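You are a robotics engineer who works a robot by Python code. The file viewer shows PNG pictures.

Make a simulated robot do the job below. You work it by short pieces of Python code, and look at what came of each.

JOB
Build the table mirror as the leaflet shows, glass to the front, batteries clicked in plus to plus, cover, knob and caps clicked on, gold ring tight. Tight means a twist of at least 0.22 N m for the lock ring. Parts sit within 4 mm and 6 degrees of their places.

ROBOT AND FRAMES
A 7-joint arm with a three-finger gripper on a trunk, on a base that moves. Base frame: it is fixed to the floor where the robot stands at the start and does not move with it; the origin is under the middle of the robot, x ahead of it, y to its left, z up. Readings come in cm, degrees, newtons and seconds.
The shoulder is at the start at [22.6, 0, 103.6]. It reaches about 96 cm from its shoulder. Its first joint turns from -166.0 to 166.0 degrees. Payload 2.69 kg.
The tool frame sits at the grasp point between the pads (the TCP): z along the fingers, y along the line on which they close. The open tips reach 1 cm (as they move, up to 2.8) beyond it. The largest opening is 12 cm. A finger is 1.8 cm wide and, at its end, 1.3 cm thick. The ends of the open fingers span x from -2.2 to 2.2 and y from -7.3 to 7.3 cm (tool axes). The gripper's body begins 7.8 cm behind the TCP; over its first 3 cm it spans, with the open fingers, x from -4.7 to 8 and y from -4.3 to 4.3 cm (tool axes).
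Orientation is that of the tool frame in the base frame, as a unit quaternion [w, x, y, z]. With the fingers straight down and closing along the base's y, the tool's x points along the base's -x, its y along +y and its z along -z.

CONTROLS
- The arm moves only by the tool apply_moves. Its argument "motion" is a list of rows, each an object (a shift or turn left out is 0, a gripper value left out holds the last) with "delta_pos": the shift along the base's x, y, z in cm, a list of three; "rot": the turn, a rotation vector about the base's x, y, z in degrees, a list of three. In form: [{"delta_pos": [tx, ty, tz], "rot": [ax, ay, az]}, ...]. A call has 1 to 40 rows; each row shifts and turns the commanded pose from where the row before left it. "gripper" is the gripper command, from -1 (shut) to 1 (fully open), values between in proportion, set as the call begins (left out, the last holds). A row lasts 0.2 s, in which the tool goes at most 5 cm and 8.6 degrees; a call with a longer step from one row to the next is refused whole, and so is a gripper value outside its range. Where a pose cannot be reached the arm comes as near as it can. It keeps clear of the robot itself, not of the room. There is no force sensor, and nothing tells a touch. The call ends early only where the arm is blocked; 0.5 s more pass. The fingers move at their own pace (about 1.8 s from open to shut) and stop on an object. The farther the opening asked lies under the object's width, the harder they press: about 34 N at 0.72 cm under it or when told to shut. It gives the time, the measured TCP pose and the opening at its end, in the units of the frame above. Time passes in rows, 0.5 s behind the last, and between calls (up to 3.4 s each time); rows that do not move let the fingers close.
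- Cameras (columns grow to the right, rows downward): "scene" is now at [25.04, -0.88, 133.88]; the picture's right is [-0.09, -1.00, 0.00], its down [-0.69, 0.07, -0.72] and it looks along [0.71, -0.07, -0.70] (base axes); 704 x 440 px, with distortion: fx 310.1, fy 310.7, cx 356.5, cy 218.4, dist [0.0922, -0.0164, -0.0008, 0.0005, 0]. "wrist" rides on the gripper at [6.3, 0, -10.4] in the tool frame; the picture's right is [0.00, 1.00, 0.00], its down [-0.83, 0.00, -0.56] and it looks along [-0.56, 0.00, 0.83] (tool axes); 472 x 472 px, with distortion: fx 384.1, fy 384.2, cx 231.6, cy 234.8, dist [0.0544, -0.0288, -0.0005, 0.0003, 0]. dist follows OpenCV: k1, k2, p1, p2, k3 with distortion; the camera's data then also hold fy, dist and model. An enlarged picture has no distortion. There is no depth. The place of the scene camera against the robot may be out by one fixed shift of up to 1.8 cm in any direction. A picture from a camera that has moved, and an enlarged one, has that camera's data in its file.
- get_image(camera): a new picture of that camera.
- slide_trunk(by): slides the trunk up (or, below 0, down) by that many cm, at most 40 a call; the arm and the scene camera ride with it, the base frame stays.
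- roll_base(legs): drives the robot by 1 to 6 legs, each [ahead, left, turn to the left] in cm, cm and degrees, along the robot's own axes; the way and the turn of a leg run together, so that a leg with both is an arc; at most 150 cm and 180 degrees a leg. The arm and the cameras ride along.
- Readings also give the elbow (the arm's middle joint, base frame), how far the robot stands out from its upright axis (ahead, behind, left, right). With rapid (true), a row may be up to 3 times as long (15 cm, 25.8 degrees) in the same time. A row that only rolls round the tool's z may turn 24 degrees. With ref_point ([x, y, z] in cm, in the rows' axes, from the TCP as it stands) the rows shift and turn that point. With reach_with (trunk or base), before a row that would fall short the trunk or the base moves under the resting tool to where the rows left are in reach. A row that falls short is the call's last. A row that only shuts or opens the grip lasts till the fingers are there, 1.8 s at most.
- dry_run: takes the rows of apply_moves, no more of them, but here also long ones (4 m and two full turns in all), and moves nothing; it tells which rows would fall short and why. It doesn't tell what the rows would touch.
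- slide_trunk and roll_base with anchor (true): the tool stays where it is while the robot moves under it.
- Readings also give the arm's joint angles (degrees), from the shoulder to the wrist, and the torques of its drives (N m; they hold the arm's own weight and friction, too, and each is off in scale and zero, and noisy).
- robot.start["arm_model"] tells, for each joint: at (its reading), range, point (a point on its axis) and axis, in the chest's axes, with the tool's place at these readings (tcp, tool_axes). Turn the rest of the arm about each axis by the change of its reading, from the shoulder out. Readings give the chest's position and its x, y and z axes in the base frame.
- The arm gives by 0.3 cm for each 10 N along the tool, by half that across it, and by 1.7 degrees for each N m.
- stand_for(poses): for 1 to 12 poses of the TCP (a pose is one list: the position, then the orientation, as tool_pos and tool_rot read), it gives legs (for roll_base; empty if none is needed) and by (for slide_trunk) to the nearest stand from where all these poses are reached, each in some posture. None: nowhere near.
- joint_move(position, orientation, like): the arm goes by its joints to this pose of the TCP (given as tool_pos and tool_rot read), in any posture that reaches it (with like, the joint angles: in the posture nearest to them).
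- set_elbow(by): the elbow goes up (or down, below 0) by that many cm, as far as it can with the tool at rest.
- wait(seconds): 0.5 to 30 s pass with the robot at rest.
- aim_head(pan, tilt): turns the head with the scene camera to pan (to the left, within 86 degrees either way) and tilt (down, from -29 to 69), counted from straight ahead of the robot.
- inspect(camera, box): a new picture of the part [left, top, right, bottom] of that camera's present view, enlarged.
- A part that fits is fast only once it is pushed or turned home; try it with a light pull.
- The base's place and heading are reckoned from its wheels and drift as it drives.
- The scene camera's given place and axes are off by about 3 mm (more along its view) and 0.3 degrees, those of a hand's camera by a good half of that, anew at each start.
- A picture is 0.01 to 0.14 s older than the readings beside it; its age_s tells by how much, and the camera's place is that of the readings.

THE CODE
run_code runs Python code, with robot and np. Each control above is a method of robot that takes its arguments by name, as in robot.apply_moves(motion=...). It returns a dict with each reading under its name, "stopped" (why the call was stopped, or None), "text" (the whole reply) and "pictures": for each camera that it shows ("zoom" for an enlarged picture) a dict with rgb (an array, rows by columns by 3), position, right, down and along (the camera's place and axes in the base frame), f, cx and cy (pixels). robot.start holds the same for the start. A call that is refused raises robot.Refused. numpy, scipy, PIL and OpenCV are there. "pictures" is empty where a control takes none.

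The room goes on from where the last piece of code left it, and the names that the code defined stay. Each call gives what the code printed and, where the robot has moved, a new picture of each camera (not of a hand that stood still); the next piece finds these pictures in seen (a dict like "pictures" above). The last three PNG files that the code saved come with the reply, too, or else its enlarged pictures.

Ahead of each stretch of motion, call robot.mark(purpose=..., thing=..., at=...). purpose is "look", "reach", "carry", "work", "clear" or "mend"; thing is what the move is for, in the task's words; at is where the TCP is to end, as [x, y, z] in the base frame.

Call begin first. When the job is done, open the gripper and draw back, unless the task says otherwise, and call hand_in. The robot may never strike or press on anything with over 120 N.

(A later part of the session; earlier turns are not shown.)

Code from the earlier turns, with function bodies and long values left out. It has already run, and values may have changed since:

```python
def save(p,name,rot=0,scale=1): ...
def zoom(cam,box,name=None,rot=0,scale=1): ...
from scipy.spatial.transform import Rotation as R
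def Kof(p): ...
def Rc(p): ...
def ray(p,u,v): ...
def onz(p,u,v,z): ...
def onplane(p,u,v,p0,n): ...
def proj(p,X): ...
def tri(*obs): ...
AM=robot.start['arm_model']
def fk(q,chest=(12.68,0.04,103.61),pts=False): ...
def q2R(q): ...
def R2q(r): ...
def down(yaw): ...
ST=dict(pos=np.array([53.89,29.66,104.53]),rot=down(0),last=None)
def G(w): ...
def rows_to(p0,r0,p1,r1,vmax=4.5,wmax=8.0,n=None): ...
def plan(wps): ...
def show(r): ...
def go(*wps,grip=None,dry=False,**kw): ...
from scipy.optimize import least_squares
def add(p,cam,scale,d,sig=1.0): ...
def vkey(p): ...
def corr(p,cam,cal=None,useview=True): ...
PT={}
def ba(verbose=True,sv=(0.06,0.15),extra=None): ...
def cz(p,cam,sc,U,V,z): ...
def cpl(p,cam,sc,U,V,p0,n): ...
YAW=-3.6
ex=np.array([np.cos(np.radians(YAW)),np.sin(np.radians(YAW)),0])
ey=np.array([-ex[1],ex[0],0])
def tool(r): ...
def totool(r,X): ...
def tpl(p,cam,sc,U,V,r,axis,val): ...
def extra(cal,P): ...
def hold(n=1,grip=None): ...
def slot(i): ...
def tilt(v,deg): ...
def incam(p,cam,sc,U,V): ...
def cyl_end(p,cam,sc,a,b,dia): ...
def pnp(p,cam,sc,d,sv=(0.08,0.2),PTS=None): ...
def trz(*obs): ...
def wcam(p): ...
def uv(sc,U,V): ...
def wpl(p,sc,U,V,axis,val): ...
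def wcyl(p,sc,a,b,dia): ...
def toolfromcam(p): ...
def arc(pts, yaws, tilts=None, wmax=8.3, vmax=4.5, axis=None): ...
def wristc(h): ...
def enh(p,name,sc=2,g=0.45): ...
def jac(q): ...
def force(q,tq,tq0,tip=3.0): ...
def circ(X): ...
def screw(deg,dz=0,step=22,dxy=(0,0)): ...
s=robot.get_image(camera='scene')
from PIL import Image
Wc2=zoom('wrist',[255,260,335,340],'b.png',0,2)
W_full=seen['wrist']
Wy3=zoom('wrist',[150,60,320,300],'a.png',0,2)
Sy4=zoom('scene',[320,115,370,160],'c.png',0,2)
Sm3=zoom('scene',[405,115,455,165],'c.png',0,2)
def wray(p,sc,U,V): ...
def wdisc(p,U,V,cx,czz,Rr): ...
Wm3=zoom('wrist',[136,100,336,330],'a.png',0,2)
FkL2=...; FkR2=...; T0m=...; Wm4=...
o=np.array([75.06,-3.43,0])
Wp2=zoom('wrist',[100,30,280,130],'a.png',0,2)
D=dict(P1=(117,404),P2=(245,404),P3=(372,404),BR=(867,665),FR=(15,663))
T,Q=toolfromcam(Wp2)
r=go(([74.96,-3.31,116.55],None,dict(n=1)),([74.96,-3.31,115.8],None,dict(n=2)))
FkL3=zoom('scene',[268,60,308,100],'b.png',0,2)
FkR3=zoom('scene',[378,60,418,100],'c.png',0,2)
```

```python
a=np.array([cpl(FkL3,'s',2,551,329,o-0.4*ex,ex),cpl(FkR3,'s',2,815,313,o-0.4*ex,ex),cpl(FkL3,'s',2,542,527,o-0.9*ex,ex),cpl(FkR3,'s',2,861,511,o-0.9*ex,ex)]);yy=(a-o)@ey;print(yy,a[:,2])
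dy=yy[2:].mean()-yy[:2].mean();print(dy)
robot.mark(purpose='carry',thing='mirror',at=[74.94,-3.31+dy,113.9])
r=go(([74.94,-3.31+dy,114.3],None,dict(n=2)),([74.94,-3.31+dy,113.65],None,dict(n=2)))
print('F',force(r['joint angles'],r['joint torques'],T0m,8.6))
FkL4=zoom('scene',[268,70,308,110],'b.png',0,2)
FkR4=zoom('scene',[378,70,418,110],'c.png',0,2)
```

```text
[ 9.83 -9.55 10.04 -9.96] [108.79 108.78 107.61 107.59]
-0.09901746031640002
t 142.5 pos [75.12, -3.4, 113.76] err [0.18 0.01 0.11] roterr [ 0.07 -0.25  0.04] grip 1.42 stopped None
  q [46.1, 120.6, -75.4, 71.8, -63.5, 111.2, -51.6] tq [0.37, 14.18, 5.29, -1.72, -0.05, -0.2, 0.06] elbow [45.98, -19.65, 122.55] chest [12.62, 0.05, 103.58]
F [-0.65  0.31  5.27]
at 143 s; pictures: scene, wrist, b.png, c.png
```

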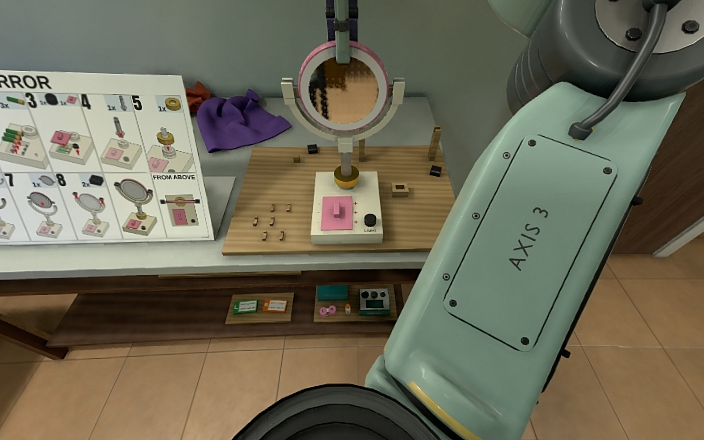

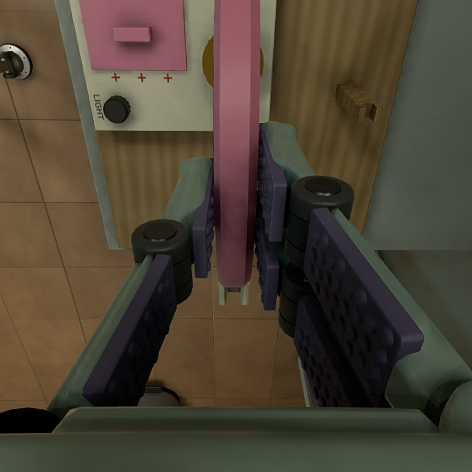

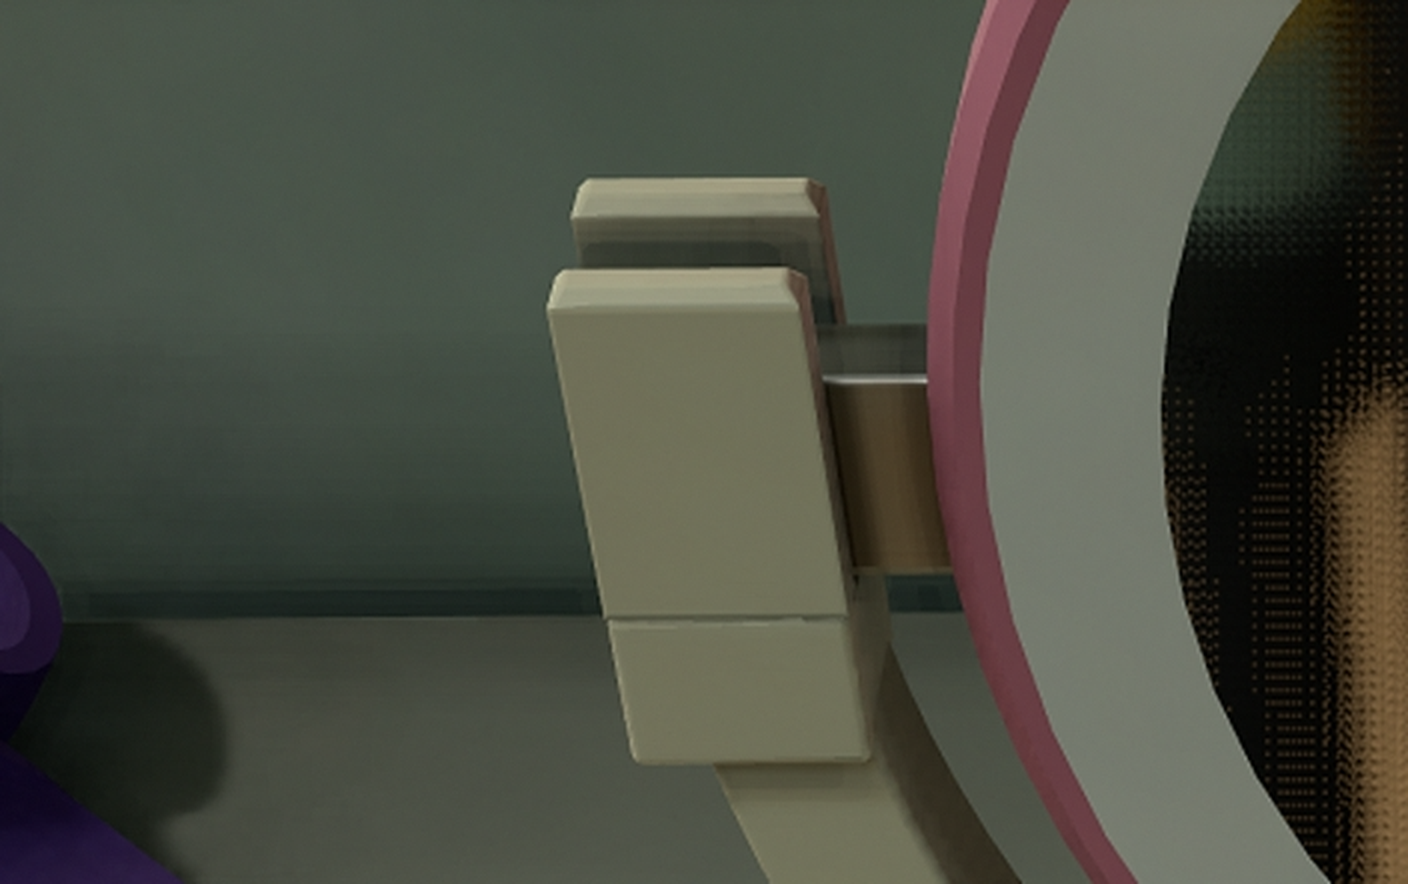

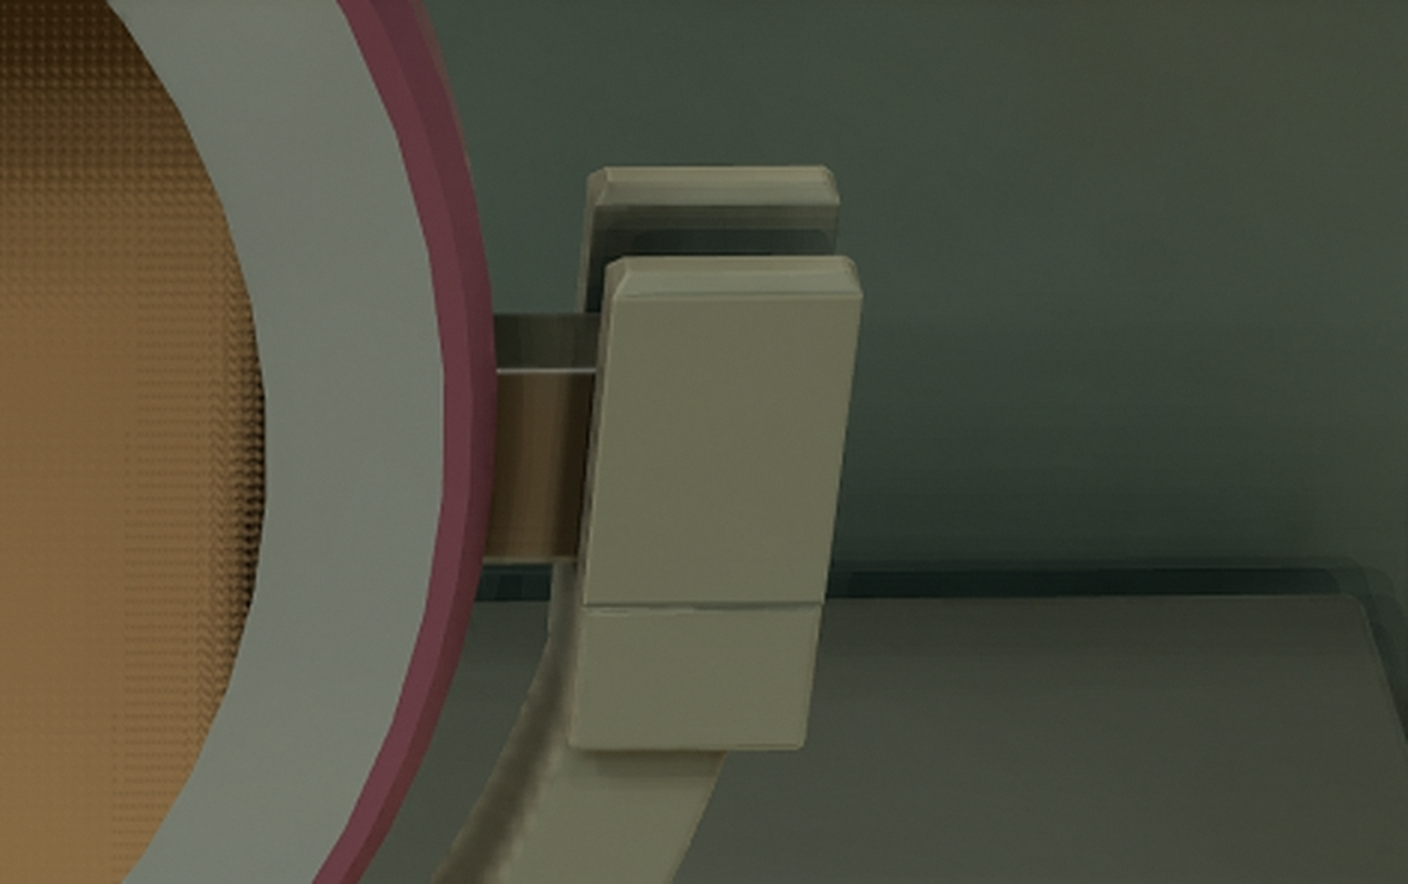

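```python
print([cpl(FkL4,'s',2,900,574,o-0.4*ex,ex)[2],cpl(FkR4,'s',2,520,562,o-0.4*ex,ex)[2]])
print('rim',(cpl(FkL4,'s',2,927,360,o-0.45*ex,ex)-o)@ey,(cpl(FkR4,'s',2,497,380,o-0.45*ex,ex)-o)@ey,'fork',(cpl(FkL4,'s',2,548,310,o-0.9*ex,ex)-o)@ey,(cpl(FkR4,'s',2,863,296,o-0.9*ex,ex)-o)@ey)
import cv2
p=s['pictures']['scene'];q=[51.9,96.5,-82.9,95.8,-82.7,96.5,-53.0]
T,O,P=fk(q,pts=True);print(P,T)
print({k:v for k,v in p.items() if k!='rgb'})
im=cv2.resize(np.asarray(p['rgb']).astype('uint8'),None,fx=2,fy=2,interpolation=cv2.INTER_CUBIC)
pc=corr(p,'s')
def pj(X): return (proj(pc,np.atleast_2d(X))*2+.5)
pts=np.r_[P[2:],[T]]
for a,b in zip(pts[:-1],pts[1:]):
    u=pj(np.array([a,b])).astype(int);cv2.line(im,tuple(u[0].tolist()),tuple(u[1].tolist()),(255,0,0),2)
for X in list(P[3:])+[P[4]*.5+P[5]*.5,P[4]*.25+P[5]*.75]:
    u=pj(X)[0];d=(X-pc['position'])@pc['along'];cv2.circle(im,(int(u[0]),int(u[1])),int(5*620/d),(255,255,0),1)
Image.fromarray(im).save('a.png')
C1=zoom('scene',[298,135,328,165],'b.png',0,2);enh(C1,'b.png',2,0.5)
C2b=zoom('scene',[420,156,450,186],'c.png',0,2);enh(C2b,'c.png',2,0.5)
print(robot.dry_run(motion=[dict(delta_pos=[0,0,1])]).keys())
```

```text
[np.float64(105.3096785754589), np.float64(105.30494791619873)]
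rim 7.461208489661185 -7.464077004951411 fork 10.036464971988828 -9.994630759265682
[[ 22.68   0.04 113.61]
 [ 22.68   0.04 103.61]
 [ 29.3   -8.4  104.83]
 [ 47.47 -25.9  108.12]
 [ 58.04 -20.38 109.83]
 [ 75.34  -3.26 112.54]
 [ 75.31  -3.27 105.54]] [75.26 -3.28 89.  ]
{'position': array([ 24.37,  -0.74, 132.87]), 'right': array([-0.09, -1.  ,  0.  ]), 'down': array([-0.76,  0.07, -0.64]), 'along': array([ 0.64, -0.06, -0.77]), 'f': 310.1, 'cx': 356.5, 'cy': 218.4, 'fy': 310.7, 'dist': array([ 0.09, -0.02, -0.  ,  0.  ,  0.  ]), 'model': 'radial', 'age_s': 0.097}
dict_keys(['stopped', 'text', 'every row is in reach', 'pictures'])
at 143 s; pictures: scene, wrist, a.png, b.png, c.png
```

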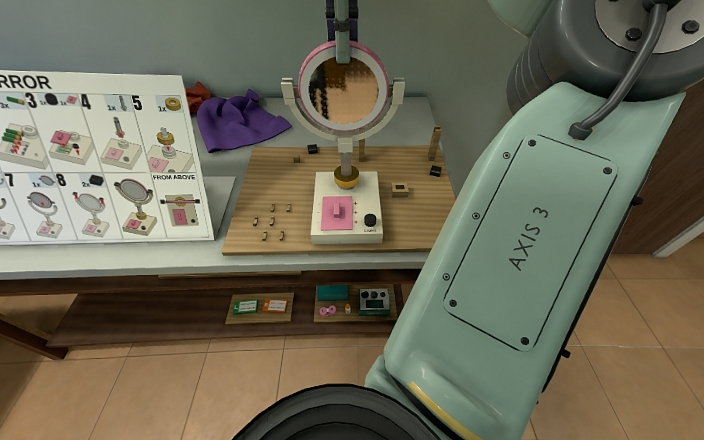

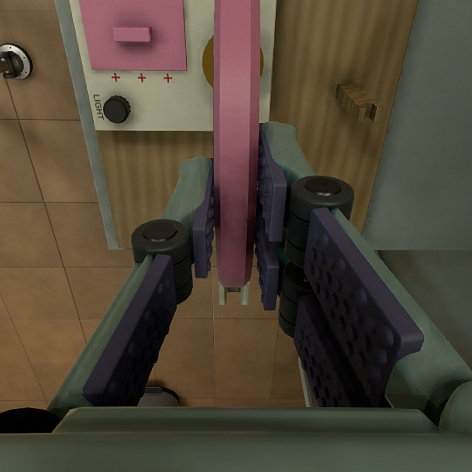

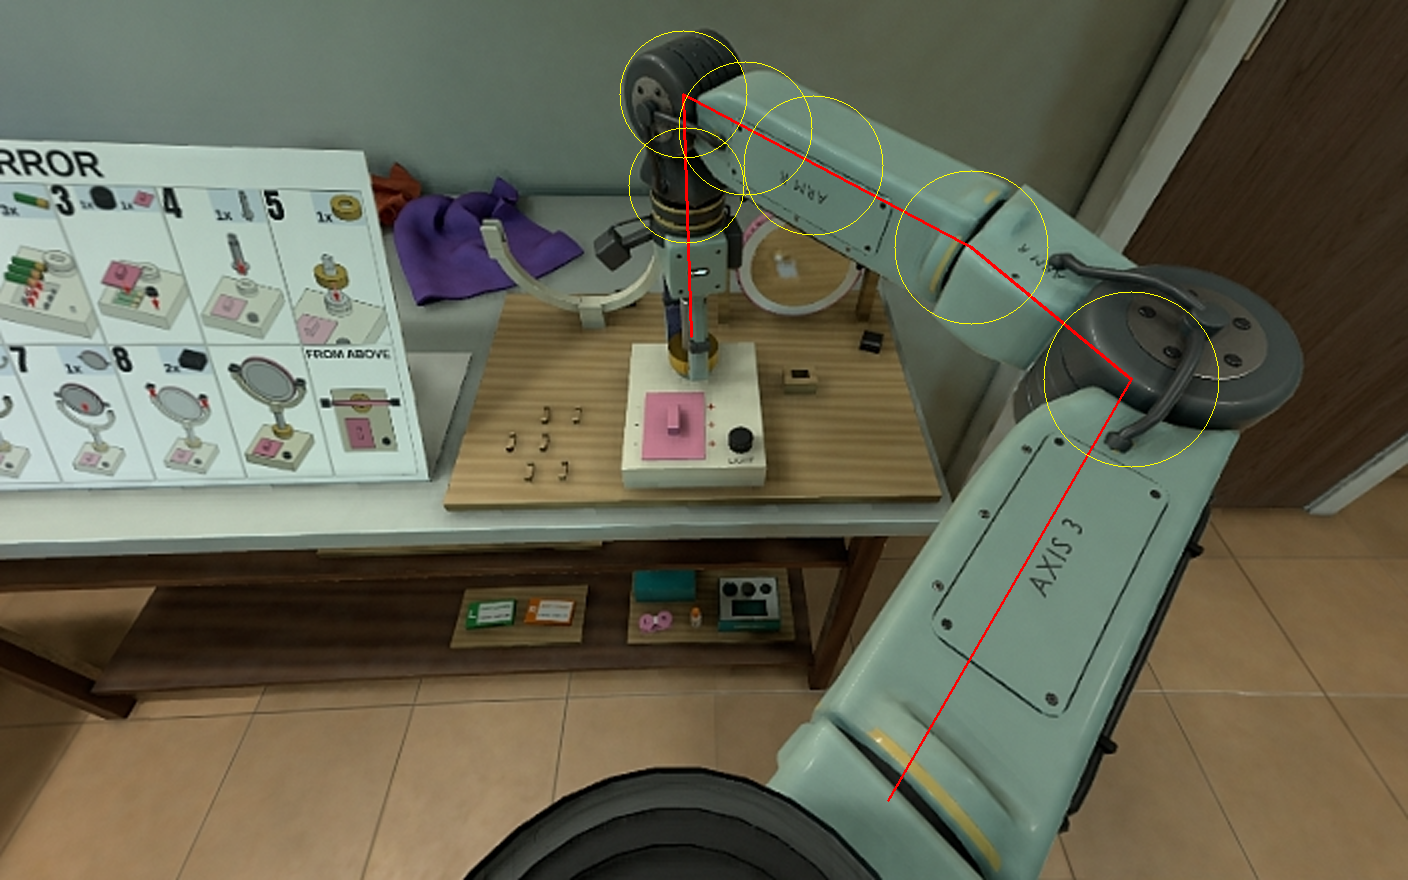

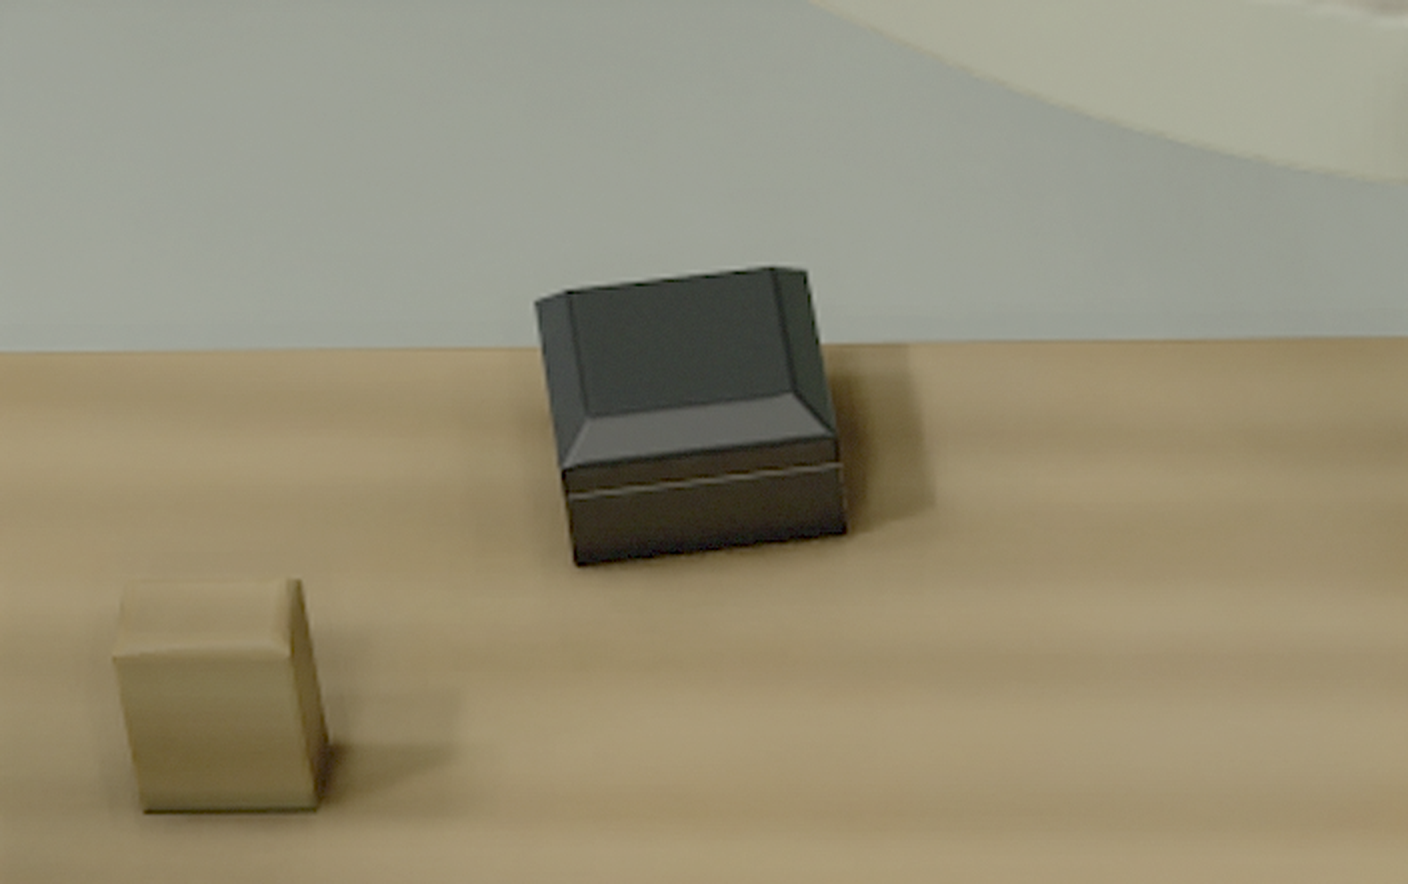

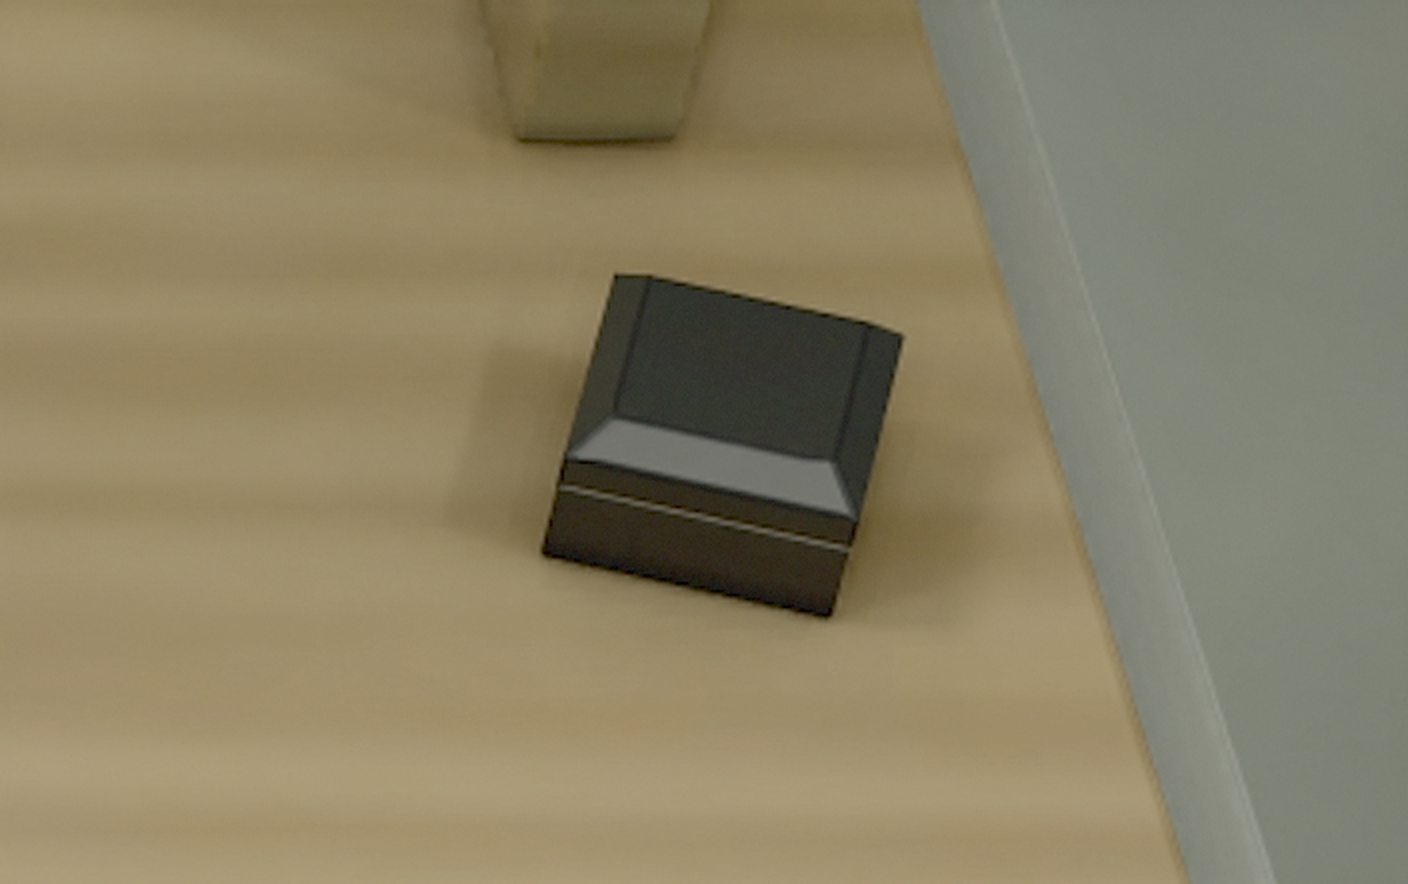

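```python
def capfit(obs,x0,fix=None):
    # corner keys: (sx,sy,level); level 0 foot, 1 seam, 2 wall top, 3 top face
    def pts_(x,k):
        cx,cy,yaw,z0,a,b,h1,h2,h3,m=x;sx,sy,l=k
        mm=m if l==3 else 0
        return np.array([cx,cy,z0+[0,h1,h2,h3][l]])+R.from_euler('z',yaw,degrees=True).apply([sx*(a/2-mm),sy*(b/2-mm),0])
    def f(x):
        res=[]
        for p,cam,d in obs:
            res.append((proj(corr(p,cam),np.array([pts_(x,k) for k in d]))-((np.array(list(d.values()),float)+.5)/2-.5)).ravel())
        if fix: res.append(np.array([(x[i]-v)/0.002 for i,v in fix.items()]))
        return np.concatenate(res)
    s_=least_squares(f,x0);print(np.round(s_.x,3),'rms',np.sqrt(np.mean(s_.fun**2)));return s_.x
d2s={(-1,1,0):(541,554),(-1,-1,0):(832,617),(-1,1,1):(558,486),(-1,-1,1):(850,550),(-1,1,2):(565,459),(-1,-1,2):(858,521),(1,1,2):(614,274),(1,-1,2):(904,336),(-1,1,3):(617,415),(-1,-1,3):(835,461),(1,1,3):(651,276),(1,-1,3):(868,323)}
d2w={(-1,1,0):(394,308),(1,1,0):(637,375),(-1,-1,0):(281,496),(-1,1,1):(404,366),(1,1,1):(654,437),(-1,-1,1):(291,553),(-1,1,2):(411,390),(1,1,2):(661,461),(-1,-1,2):(293,580),(1,-1,2):(539,647),(-1,1,3):(433,448),(1,1,3):(617,498)}
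X2=capfit([(C2b,'s',d2s),(Wc2,'w',d2w)],[80.3,-25,-21,81.6,2.4,2.4,.8,1.1,1.4,.3])
d1s={(-1,1,0):(575,567),(-1,-1,0):(848,533),(-1,1,1):(565,498),(-1,-1,1):(841,464),(-1,1,2):(560,469),(-1,-1,2):(837,435),(1,1,2):(534,301),(1,-1,2):(807,270),(-1,1,3):(588,417),(-1,-1,3):(793,393),(1,1,3):(568,291),(1,-1,3):(773,267)}
X1=capfit([(C1,'s',d1s)],[91.2,4.4,10,81.6,2.4,2.4,.8,1.1,1.4,.3],fix={3:X2[3]})
print('stand foot',cz(C2b,'s',2,515,141,X2[3]),cz(C2b,'s',2,677,141,X2[3]))
print('peg',cz(C1,'s',2,143,812,X2[3]),cz(C1,'s',2,319,810,X2[3]),'board back',cz(C1,'s',2,450,348,X2[3]))
S0=seen['scene']
print('table edge',[cz(S0,'s',1,U,V,80.0) for U,V in [(20,272),(220,268),(400,263)]])
print('leaflet',cz(S0,'s',1,214,241,80.3))
```

```text
[ 80.1  -25.23 -23.21  81.7    2.34   2.38   0.74   1.07   1.39   0.29] rms 2.2884266428896827
[91.16  4.39  6.21 81.7   2.38  2.39  0.75  1.05  1.33  0.3 ] rms 0.3402459907948637
stand foot [ 84.71 -24.73  81.7 ] [ 84.6  -26.11  81.7 ]
peg [86.86  9.05 81.7 ] [86.76  7.57 81.7 ] board back [93.01  6.59 81.7 ]
table edge [array([61.26, 56.75, 80.  ]), array([58.62, 22.16, 80.  ]), array([ 56.66, -12.71,  80.  ])]
leaflet [65.   24.45 80.3 ]
at 143 s; pictures: none, as the robot has not moved
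```

```python
X2=capfit([(C2b,'s',d2s)],[80.3,-25,-21,81.6,2.4,2.4,.8,1.1,1.4,.3],fix={3:81.7})
X2w=capfit([(Wc2,'w',d2w)],[80.3,-25,-21,81.6,2.4,2.4,.8,1.1,1.4,.3],fix={3:81.7})
Rz=R.from_euler('z',X2[2],degrees=True)
for c in ([84.71,-24.73,0],[84.6,-26.11,0]): print('post corner in cap axes',Rz.inv().apply(np.array(c)-[X2[0],X2[1],0]))
Wn=robot.get_image(camera='wrist')['pictures']['wrist'];save(Wn,'a.png',0,2);save(W_full,'b.png',0,2)
```

```text
[ 80.19 -25.29 -23.36  81.7    2.39   2.38   0.73   1.04   1.34   0.3 ] rms 0.3137241594155884
[ 80.08 -25.16 -23.67  81.7    2.36   2.37   0.75   1.06   1.34   0.31] rms 0.5562785296408149
post corner in cap axes [3.92 2.31 0.  ]
post corner in cap axes [4.37 0.99 0.  ]
at 143 s; pictures: a.png, b.png
```

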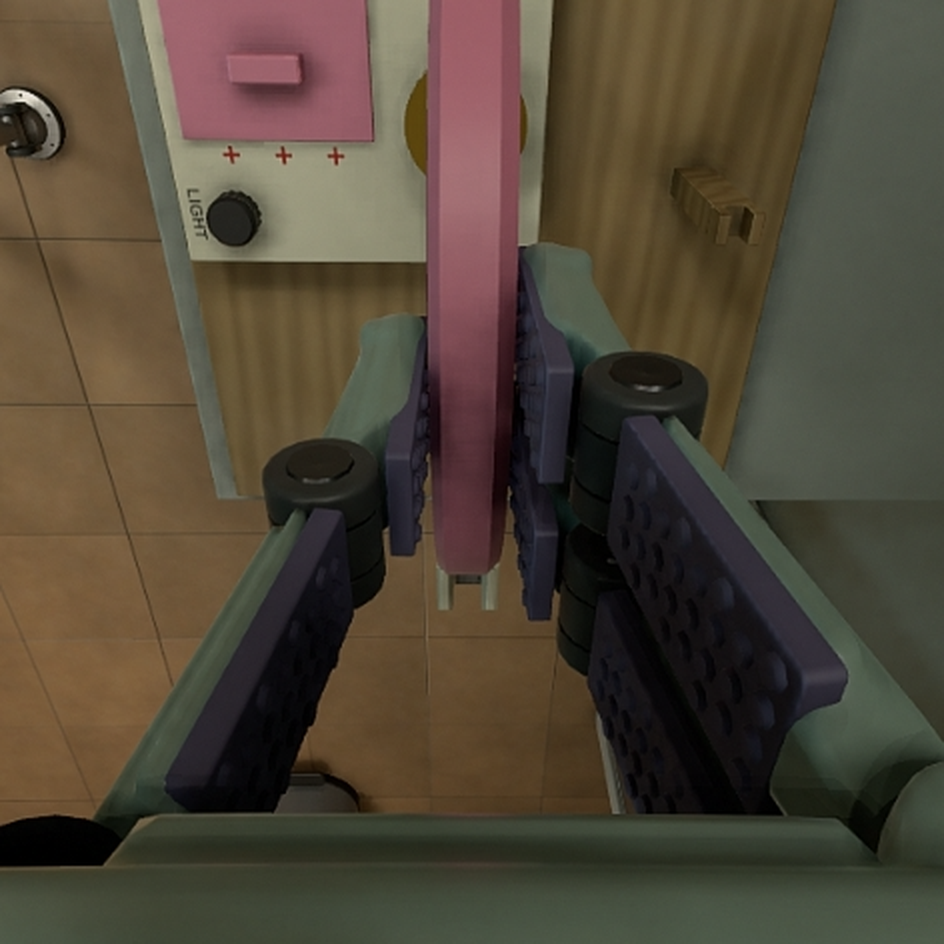

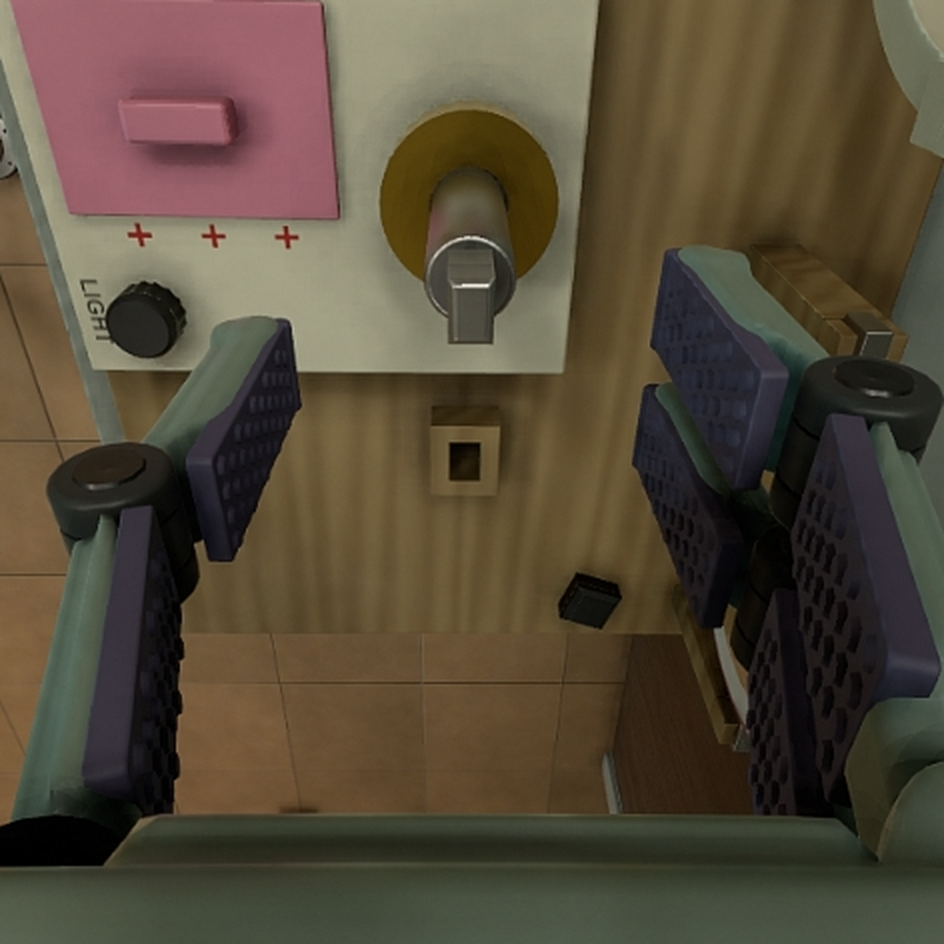

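```python
print('w1.42 knuckle c',wpl(Wn,2,645,374,0,2.3),'outer',wpl(Wn,2,708,392,0,2.1),'prox',wpl(Wn,2,724,470,0,1.9),wpl(Wn,2,942,742,0,1.9),'tip',wpl(Wn,2,590,258,0,2.1))
print('w6.58 knuckle c',wpl(W_full,2,872,378,0,2.3),'outer',wpl(W_full,2,940,395,0,2.1),'tip',wpl(W_full,2,748,260,0,2.1))
print('single 1.42',wpl(Wn,2,320,463,0,1.0),wpl(Wn,2,263,485,0,0.8),wpl(Wn,2,100,812,0,0.6))
print('single 6.58',wpl(W_full,2,110,467,0,1.0),wpl(W_full,2,48,487,0,0.8),wpl(W_full,2,14,815,0,0.6))
RNG=np.array(AM['range'])
def bfk(q,base=(0,0,0),dz=0):
    T,O,P=fk(q,chest=(12.6,0.04,103.6+dz),pts=True);Rb=R.from_euler('z',base[2],degrees=True).as_matrix();t=np.array([base[0],base[1],0.])
    return Rb@T+t,Rb@O,P@Rb.T+t
def ikstep(q,pos,rot,base=(0,0,0),dz=0):
    q=np.array(q,float)
    for it in range(12):
        T,O,P=bfk(q,base,dz);e=np.r_[(pos-T)/100,R.from_matrix(rot.as_matrix()@O.T).as_rotvec()]
        if np.linalg.norm(e)<2e-4: break
        J=np.zeros((6,7))
        for i in range(7):
            d=q.copy();d[i]+=0.01;T2,O2,_=bfk(d,base,dz);J[:,i]=np.r_[(T2-T)/100,R.from_matrix(O2@O.T).as_rotvec()]/np.radians(0.01)
        q=np.clip(q+np.degrees(J.T@np.linalg.solve(J@J.T+1e-5*np.eye(6),e)),RNG[:,0],RNG[:,1])
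    return q,np.linalg.norm(e)
def simpath(q,wps,base=(0,0,0),dz=0,step=2.0):
    T,O,_=bfk(q,base,dz);r0=R.from_matrix(O);out=[]
    for p1,r1 in wps:
        p1=np.array(p1,float);rv=(r1*r0.inv()).as_rotvec();n=int(max(1,np.linalg.norm(p1-T)/step,np.degrees(np.linalg.norm(rv))/10))
        for k in range(1,n+1):
            q,e=ikstep(q,T+(p1-T)*k/n,R.from_rotvec(rv*k/n)*r0,base,dz);out.append((q,e))
        T,r0=p1,r1
    return out
D0=down(YAW-90)
out=simpath([50.7,108.3,-77.5,88.1,-71.7,102.4,-45.0],[([81.5,2.8,100.4],D0),([87.4,8.3,90],D0)]);print(out[-1],'real [22.8,100,-90.2,59.3,-81.2,94.8,-49.6]')
out=simpath([51.3,106.7,-79.3,90.4,-72.9,99.9,-44.3],[([79.5,-4.6,103],D0),([86.5,-16.6,101.8],D0)]);print(out[-1],'real [37.5,107.8,-85.6,43.3,-80.3,105.8,-78.6]')
```

```text
w1.42 knuckle c [ 2.3   1.96 -2.48] outer [ 2.1   2.7  -2.56] prox [ 1.9   2.55 -3.91] [ 1.9   3.08 -7.22] tip [2.1  1.97 2.26]
w6.58 knuckle c [ 2.3   4.51 -2.61] outer [ 2.1   5.32 -2.66] tip [2.1  4.57 2.09]
single 1.42 [ 1.   -2.   -2.39] [ 0.8  -2.71 -2.59] [ 0.6  -3.1  -6.91]
single 6.58 [ 1.   -4.62 -2.48] [ 0.8  -5.37 -2.63] [ 0.6  -3.77 -6.93]
(array([ 22.73, 100.05, -90.15,  59.23, -81.26,  94.99, -49.53]), np.float64(1.8641506654110293e-06)) real [22.8,100,-90.2,59.3,-81.2,94.8,-49.6]
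(array([ 37.38, 107.91, -85.6 ,  43.31, -80.56, 105.89, -78.46]), np.float64(2.1845404460069544e-05)) real [37.5,107.8,-85.6,43.3,-80.3,105.8,-78.6]
at 143 s; pictures: none, as the robot has not moved
```

```python
mc=np.array([75.06,-3.40,106.0]);ez=np.array([0,0,1.])
OB=[mc+r_*(np.cos(a)*ey+np.sin(a)*ez)+dx*ex for r_ in (7.45,5,2.5) for a in np.radians(np.arange(0,360,8)) for dx in (-.7,.7)]
OB+=[mc+9.5*(np.cos(a)*ey+np.sin(a)*ez)+dx*ex for a in np.radians(np.arange(180,361,6)) for dx in (-.7,.7)]
OBF=[mc+sy*y_*ey+dx*ex+dz*ez for sy in(1,-1) for y_ in (8.2,10.2) for dx in(-1.1,1.1) for dz in(-2,0,2.3)]
OB+=OBF+[np.array([75.06,-3.4,z]) for z in np.arange(85,98,1.)]
OB=np.array(OB)
LF=np.array([np.array([65,24.4,80.5])*(1-t)+np.array([81,23.4,106])*t+ey*y_ for t in np.linspace(0,1,16) for y_ in np.arange(0,42,2.)])
def segd(X,a,b):
    d=b-a;t=np.clip((X-a)@d/(d@d+1e-9),0,1);return np.linalg.norm(X-a-t[:,None]*d,axis=1).min()
def clear(q,base=(0,0,0),dz=0):
    T,O,P=bfk(q,base,dz);tl=lambda v:T+O@np.array(v,float)
    caps=[(P[2],P[3],7),(P[3],P[3],9),(P[3],P[4],6.5),(P[4],P[5],5.7),(P[5],tl([0,0,-11.5]),5.3),(tl([7,0,-11.5]),tl([7,0,-11.6]),3.0)]
    return [min(segd(X,a,b)-r_ for a,b,r_ in caps) for X in (OB,LF)]
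q0=ST['last']['joint angles']
FR_=np.array([75.06,-3.41,0])-9.11*ey;FL_=np.array([75.06,-3.41,0])+9.11*ey;print(FR_,FL_)
Dc2=down(-113.4);Dc1=down(-83.8)
p1=[([75,-3.4,116.6],D0),([75.3,-10,116.4],D0),([77,-19,113],down(-100)),([79.5,-25,103],down(-110)),([80.15,-25.25,94],Dc2),([80.15,-25.25,84.5],Dc2),([80.15,-25.25,94],Dc2),([78,-21,106],down(-103)),([75.2,-15,111.3],D0),([FR_[0],FR_[1],111],D0),([FR_[0],FR_[1],109.7],D0),([FR_[0],FR_[1],112.5],D0),([64,-11,114],D0)]
out=simpath(q0,p1)
for q,e in out[::3]: print(np.round(bfk(q)[0],1),np.round(q),round(e,4),np.round(clear(q),1))
qw=out[-1][0]
```

```text
[ 74.49 -12.5    0.  ] [75.63  5.68  0.  ]
[ 75.   -3.4 116.6] [ 44. 123. -75.  67. -63. 114. -53.] 0.0 [ 9.4 27.2]
[ 75.3 -10.  116.4] [ 49. 122. -75.  64. -65. 115. -62.] 0.0011 [10.1 31.7]
[ 76.6 -16.7 113.8] [ 52. 119. -78.  60. -69. 114. -66.] 0.0 [10.1 35.6]
[ 78.  -21.4 109. ] [ 54. 115. -81.  59. -72. 110. -66.] 0.0 [ 8.6 37.7]
[ 79.5 -25.  103. ] [ 55. 110. -85.  58. -75. 105. -64.] 0.0 [ 7.1 39.7]
[ 80.  -25.2  96.3] [ 57. 105. -87.  64. -77.  99. -59.] 0.0 [ 5.8 39.2]
[ 80.1 -25.2  89.3] [ 58. 100. -90.  68. -80.  94. -56.] 0.0 [ 6.6 39.5]
[ 80.1 -25.2  86.9] [ 59.  98. -91.  69. -82.  92. -56.] 0.0 [ 6.7 39.8]
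[ 80.1 -25.2  94. ] [ 57. 104. -88.  65. -78.  97. -57.] 0.0 [ 6.1 39.3]
[ 79.1 -23.1 100. ] [ 57. 108. -85.  66. -75. 102. -60.] 0.0 [ 4.2 37.3]
[ 78. -21. 106.] [ 56. 113. -81.  64. -72. 107. -64.] 0.0 [ 6.3 36.3]
[ 75.9 -16.5 110. ] [ 56. 116. -77.  69. -69. 110. -64.] 0.0 [ 6.2 33.7]
[ 74.5 -12.5 109.7] [ 57. 116. -76.  76. -67. 109. -60.] 0.0 [ 4.9 30.2]
[ 70.3 -11.9 113.1] [ 62. 119. -71.  81. -62. 111. -57.] 0.0 [ 8.3 32.4]
[ 64. -11. 114.] [ 71. 120. -64.  93. -57. 111. -51.] 0.0 [11.6 34.5]
at 143 s; pictures: none, as the robot has not moved
```

```python
def cap1path():
    return [([70,11,113.5],D0),([80,12,110],D0),([88,8,99],down(-88)),([91.2,4.4,89],Dc1),([91.2,4.4,84.5],Dc1),([91.2,4.4,89],Dc1),([88,8,99],down(-88)),([81,9,110],D0),([FL_[0],FL_[1],111.2],D0),([FL_[0],FL_[1],109.7],D0)]
import time;t0=time.time();res=[]
for bx in (8,16):
  for by in (20,35,50):
    for h in (0,-20):
        out=simpath(qw,cap1path(),base=(bx,by,h),step=5)
        c=np.array([clear(q,(bx,by,h)) for q,e in out]);k=c[:,0].argmin()
        print((bx,by,h),'clear',np.round(c.min(0),1),'maxerr',round(max(e for q,e in out),4),'at',np.round(bfk(out[k][0],(bx,by,h))[0]),'elbow',np.round(bfk(out[k][0],(bx,by,h))[2][3]),np.round(out[k][0]))
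print(time.time()-t0)
```

```text
(8, 20, 0) clear [-5.6  8.7] maxerr 0.0001 at [91.  4. 85.] elbow [ 56.  -5. 108.] [ 50.  97. -93.  71. -82.  90. -75.]
(8, 20, -20) clear [-5.3  8.7] maxerr 0.0014 at [91.  4. 85.] elbow [ 58.  -9. 109.] [ 23.  99. -96.  71. -79.  87. -68.]
(8, 35, 0) clear [-4.9  8.7] maxerr 0.001 at [91.  4. 85.] elbow [ 55.   9. 106.] [ 52.  94. -90.  51. -87.  93. -98.]
(8, 35, -20) clear [-5.3  8.7] maxerr 0.0001 at [91.  4. 89.] elbow [ 55.   3. 110.] [ 29. 100. -92.  57. -80.  94. -88.]
(8, 50, 0) clear [-4.5 -0.5] maxerr 1.9958 at [92. 16. 93.] elbow [61. 34. 92.] [-155.  -66. -147.   68. -164.  115. -119.]
(8, 50, -20) clear [-1.7  2.5] maxerr 0.079 at [90.  5. 89.] elbow [ 58.  21. 108.] [  23.   97.  -90.   23.  -87.   97. -116.]
(16, 20, 0) clear [-5.5  8.7] maxerr 0.0001 at [91.  4. 85.] elbow [ 58. -10. 108.] [ 63.  98. -91.  92. -82.  89. -67.]
(16, 20, -20) clear [-5.2  8.7] maxerr 0.0025 at [91.  4. 85.] elbow [ 60. -14. 111.] [ 35. 102. -95.  93. -78.  84. -59.]
(16, 35, 0) clear [-5.5  8.7] maxerr 0.0025 at [91.  4. 89.] elbow [ 55.   3. 109.] [ 68.  98. -86.  75. -83.  95. -89.]
(16, 35, -20) clear [-5.   8.7] maxerr 0.0001 at [91.  4. 89.] elbow [ 56.  -3. 111.] [ 44. 101. -90.  81. -79.  92. -79.]
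(16, 50, 0) clear [-2.8  8.7] maxerr 0.003 at [91.  4. 85.] elbow [ 59.  20. 106.] [  62.   94.  -91.   42.  -87.   93. -116.]
(16, 50, -20) clear [-4.4  8.7] maxerr 0.0021 at [91.  4. 85.] elbow [ 56.  11. 106.] [  45.   94.  -90.   59.  -86.   92. -102.]
2.3090178966522217
at 143 s; pictures: none, as the robot has not moved
```

```python
def ikq3(q3,pos,rot,base,qi):
    def f(x):
        q=np.r_[x[:2],q3,x[2:]];T,O,_=bfk(q,base);return np.r_[(T-pos),np.degrees(R.from_matrix(rot.as_matrix()@O.T).as_rotvec())*.3]
    idx=[0,1,3,4,5,6];x0=np.clip(np.array(qi,float)[idx],RNG[idx,0]+.5,RNG[idx,1]-.5)
    s_=least_squares(f,x0,bounds=(RNG[idx,0],RNG[idx,1]));return np.r_[s_.x[:2],q3,s_.x[2:]],np.linalg.norm(s_.fun)
for base in [(0,0,0),(12,0,0),(12,15,0),(12,25,0),(16,35,0),(16,35,-20)]:
    print(base);qi=[30,97,-90,60,-82,92,-60]
    for q3 in (-60,-40,-20,0,20,40,60,80,95):
        q,e=ikq3(q3,np.array([91.2,4.4,84.5]),Dc1,base,qi);qi=q
        if e<0.05: print('  ',np.round(q),'elbow',np.round(bfk(q,base)[2][3]),np.round(clear(q,base),1))
```

```text
(0, 0, 0)
   [  17.   82.  -60.   47. -117.  105.  -72.] elbow [ 58.  -7. 100.] [-5.5 15. ]
   [  11.   76.  -40.   47. -138.  112.  -77.] elbow [58. -5. 97.] [-5.4 15. ]
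(12, 0, 0)
(12, 15, 0)
(12, 25, 0)
   [  53.   73.  -60.   78. -115.  114.  -81.] elbow [58. -1. 95.] [-4.7 15. ]
(16, 35, 0)
   [  63.   74.  -60.   76. -115.  113.  -92.] elbow [57.  5. 95.] [-5. 14.]
(16, 35, -20)
at 143 s; pictures: none, as the robot has not moved
```

```python
for base in [(0,0,0),(12,0,0),(12,15,0),(12,25,0),(12,35,0),(16,45,0),(16,35,-20),(16,50,-20)]:
    print(base)
    for sg in (-1,1):
        qi=[-sg*20-base[2]*-1+base[1]*.6,97,sg*90,60,sg*82,92,-60 if sg<0 else -110]
        for q3 in (90,105,120,135,146):
            q,e=ikq3(sg*q3,np.array([91.2,4.4,84.5]),Dc1,base,qi);qi=q
            if e<0.05: print('  ',np.round(q),'elbow',np.round(bfk(q,base)[2][3]),np.round(clear(q,base),1))
```

```text
(0, 0, 0)
   [ 20.  94. -90.  47. -87.  93. -69.] elbow [ 58.  -9. 106.] [-4.7 15. ]
   [  19.  100. -105.   47.  -72.   86.  -70.] elbow [ 57.  -8. 109.] [-5.1 15. ]
   [  17.  106. -120.   47.  -57.   81.  -73.] elbow [ 57.  -7. 112.] [-5.4 15. ]
   [  13.  111. -135.   47.  -43.   76.  -77.] elbow [ 57.  -5. 114.] [-4.9 15. ]
   [   9.  114. -146.   47.  -32.   74.  -80.] elbow [ 57.  -3. 115.] [-5.5 15. ]
   [ -27.   94.   90.   47.   87.   93. -116.] elbow [ 56.  13. 106.] [-2.8  8.7]
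   [ -26.  100.  105.   47.   72.   86. -115.] elbow [ 56.  13. 109.] [-3.2  9.4]
   [ -24.  106.  120.   47.   57.   81. -112.] elbow [ 56.  11. 112.] [-3.  10.4]
   [ -20.  111.  135.   47.   43.   76. -108.] elbow [ 56.   9. 114.] [-2.4 11.6]
   [ -16.  114.  146.   47.   32.   74. -105.] elbow [ 56.   8. 115.] [-1.9 12.4]
(12, 0, 0)
   [ 39.  96. -90.  87. -84.  90. -48.] elbow [ 64. -20. 107.] [-5.7 15. ]
   [  38.  110. -105.   87.  -69.   77.  -52.] elbow [ 64. -18. 115.] [-3.4 15. ]
   [  32.  121. -120.   87.  -54.   66.  -58.] elbow [ 63. -14. 121.] [-2.3 15. ]
   [ -48.   96.   90.   87.   84.   90. -135.] elbow [ 61.  24. 107.] [1.6 2.8]
   [ -46.  110.  105.   87.   69.   77. -132.] elbow [ 61.  22. 115.] [1.4 5.7]
   [ -41.  121.  120.   87.   54.   66. -126.] elbow [ 60.  19. 121.] [1.7 9. ]
(12, 15, 0)
   [ 53.  96. -90.  85. -84.  90. -64.] elbow [ 59. -12. 107.] [-5.6 15. ]
   [  52.  109. -105.   85.  -69.   78.  -67.] elbow [ 59. -10. 115.] [-4.8 15. ]
   [  47.  120. -120.   85.  -54.   67.  -73.] elbow [ 59.  -6. 120.] [-4.1 15. ]
   [ -32.   96.   90.   85.   84.   90. -149.] elbow [ 67.  31. 107.] [ 4.4 -2. ]
   [ -30.  109.  105.   85.   69.   78. -146.] elbow [ 66.  29. 115.] [4.1 2.2]
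   [ -25.  120.  120.   85.   54.   67. -140.] elbow [ 65.  26. 120.] [3.8 6.1]
(12, 25, 0)
   [ 59.  95. -90.  78. -85.  91. -77.] elbow [ 56.  -4. 107.] [-5.6 15. ]
   [  58.  107. -105.   78.  -70.   80.  -80.] elbow [ 56.  -2. 113.] [-4.7 15. ]
   [  53.  117. -120.   78.  -55.   70.  -85.] elbow [ 57.   1. 118.] [-4.1 15. ]
   [ -19.   95.   90.   78.   85.   91. -155.] elbow [ 70.  33. 107.] [ 5.5 -3.8]
   [ -17.  107.  105.   78.   70.   80. -153.] elbow [ 69.  32. 113.] [5.1 0.5]
   [ -13.  117.  120.   78.   55.   70. -147.] elbow [ 67.  29. 118.] [4.7 4.3]
(12, 35, 0)
   [ 61.  95. -90.  65. -86.  92. -92.] elbow [ 55.   5. 107.] [-5.1 14.1]
   [  60.  104. -105.   65.  -71.   83.  -94.] elbow [ 55.   6. 111.] [-4.9 13.9]
   [  56.  112. -120.   65.  -56.   75.  -98.] elbow [ 56.   8. 116.] [-2.8 13.6]
   [  51.  119. -135.   65.  -42.   69. -104.] elbow [ 57.  11. 119.] [-0.8 13. ]
   [  46.  122. -146.   65.  -31.   66. -108.] elbow [ 58.  13. 120.] [ 0.1 12.4]
   [  -4.   95.   90.   65.   86.   92. -157.] elbow [ 71.  34. 107.] [ 5.8 -4.4]
   [  -3.  104.  105.   65.   71.   83. -155.] elbow [ 70.  33. 111.] [ 5.5 -0.9]
   [   1.  112.  120.   65.   56.   75. -151.] elbow [ 69.  32. 116.] [5.  2.3]
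   [   6.  119.  135.   65.   42.   69. -146.] elbow [ 67.  29. 119.] [4.5 4.9]
   [  11.  122.  146.   65.   31.   66. -141.] elbow [ 66.  27. 120.] [4.  6.5]
(16, 45, 0)
   [  66.   94.  -90.   57.  -86.   92. -105.] elbow [ 56.  14. 106.] [-4.8 11.5]
   [  65.  102. -105.   57.  -71.   84. -107.] elbow [ 57.  14. 110.] [-4.5 11.4]
   [  62.  109. -120.   57.  -57.   78. -110.] elbow [ 57.  16. 114.] [-2.6 11. ]
   [  57.  115. -135.   57.  -42.   72. -115.] elbow [ 59.  18. 117.] [-0.9 10.5]
   [  53.  118. -146.   57.  -32.   69. -119.] elbow [ 60.  20. 118.] [0.2 9.9]
   [   9.   94.   90.   57.   86.   92. -162.] elbow [ 73.  36. 106.] [ 6.6 -5.4]
   [  10.  102.  105.   57.   71.   84. -161.] elbow [ 73.  35. 110.] [ 6.3 -2. ]
   [  13.  109.  120.   57.   57.   78. -157.] elbow [ 72.  34. 114.] [5.9 0.9]
   [  18.  115.  135.   57.   42.   72. -153.] elbow [ 70.  32. 117.] [5.4 3.1]
   [  22.  118.  146.   57.   32.   69. -149.] elbow [ 69.  31. 118.] [4.9 4.4]
(16, 35, -20)
   [ 44.  96. -90.  83. -84.  91. -78.] elbow [ 56.  -3. 107.] [-5.3 15. ]
   [  43.  108. -105.   83.  -69.   78.  -81.] elbow [ 56.  -2. 114.] [-4.7 15. ]
   [  38.  119. -120.   83.  -55.   68.  -87.] elbow [ 57.   2. 119.] [-3.5 15. ]
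   [ -38.   96.   90.   83.   84.   91. -160.] elbow [ 72.  35. 107.] [ 6.3 -4.4]
   [ -37.  108.  105.   83.   69.   78. -157.] elbow [ 71.  34. 114.] [5.9 0.6]
   [ -32.  119.  120.   83.   55.   68. -152.] elbow [ 70.  31. 119.] [5.4 4.4]
(16, 50, -20)
   [  45.   94.  -90.   59.  -86.   92. -102.] elbow [ 56.  11. 106.] [-4.5 12.3]
   [  44.  103. -105.   59.  -71.   84. -103.] elbow [ 56.  12. 111.] [-4.3 12.2]
   [  40.  110. -120.   59.  -57.   77. -107.] elbow [ 57.  14. 114.] [-2.6 11.8]
   [  36.  116. -135.   59.  -42.   71. -112.] elbow [ 58.  16. 117.] [-1.  11.2]
   [  31.  119. -146.   59.  -32.   68. -116.] elbow [ 59.  18. 119.] [ 0.1 10.7]
   [ -15.   94.   90.   59.   86.   92. -161.] elbow [ 73.  35. 106.] [ 6.3 -5.1]
   [ -13.  103.  105.   59.   71.   84. -159.] elbow [ 72.  35. 111.] [ 6.1 -1.8]
   [ -10.  110.  120.   59.   57.   77. -156.] elbow [ 71.  33. 114.] [5.7 1.2]
   [  -5.  116.  135.   59.   42.   71. -151.] elbow [ 69.  31. 117.] [5.1 3.5]
   [  -1.  119.  146.   59.   32.   68. -146.] elbow [ 68.  30. 119.] [4.6 5. ]
at 143 s; pictures: none, as the robot has not moved
```

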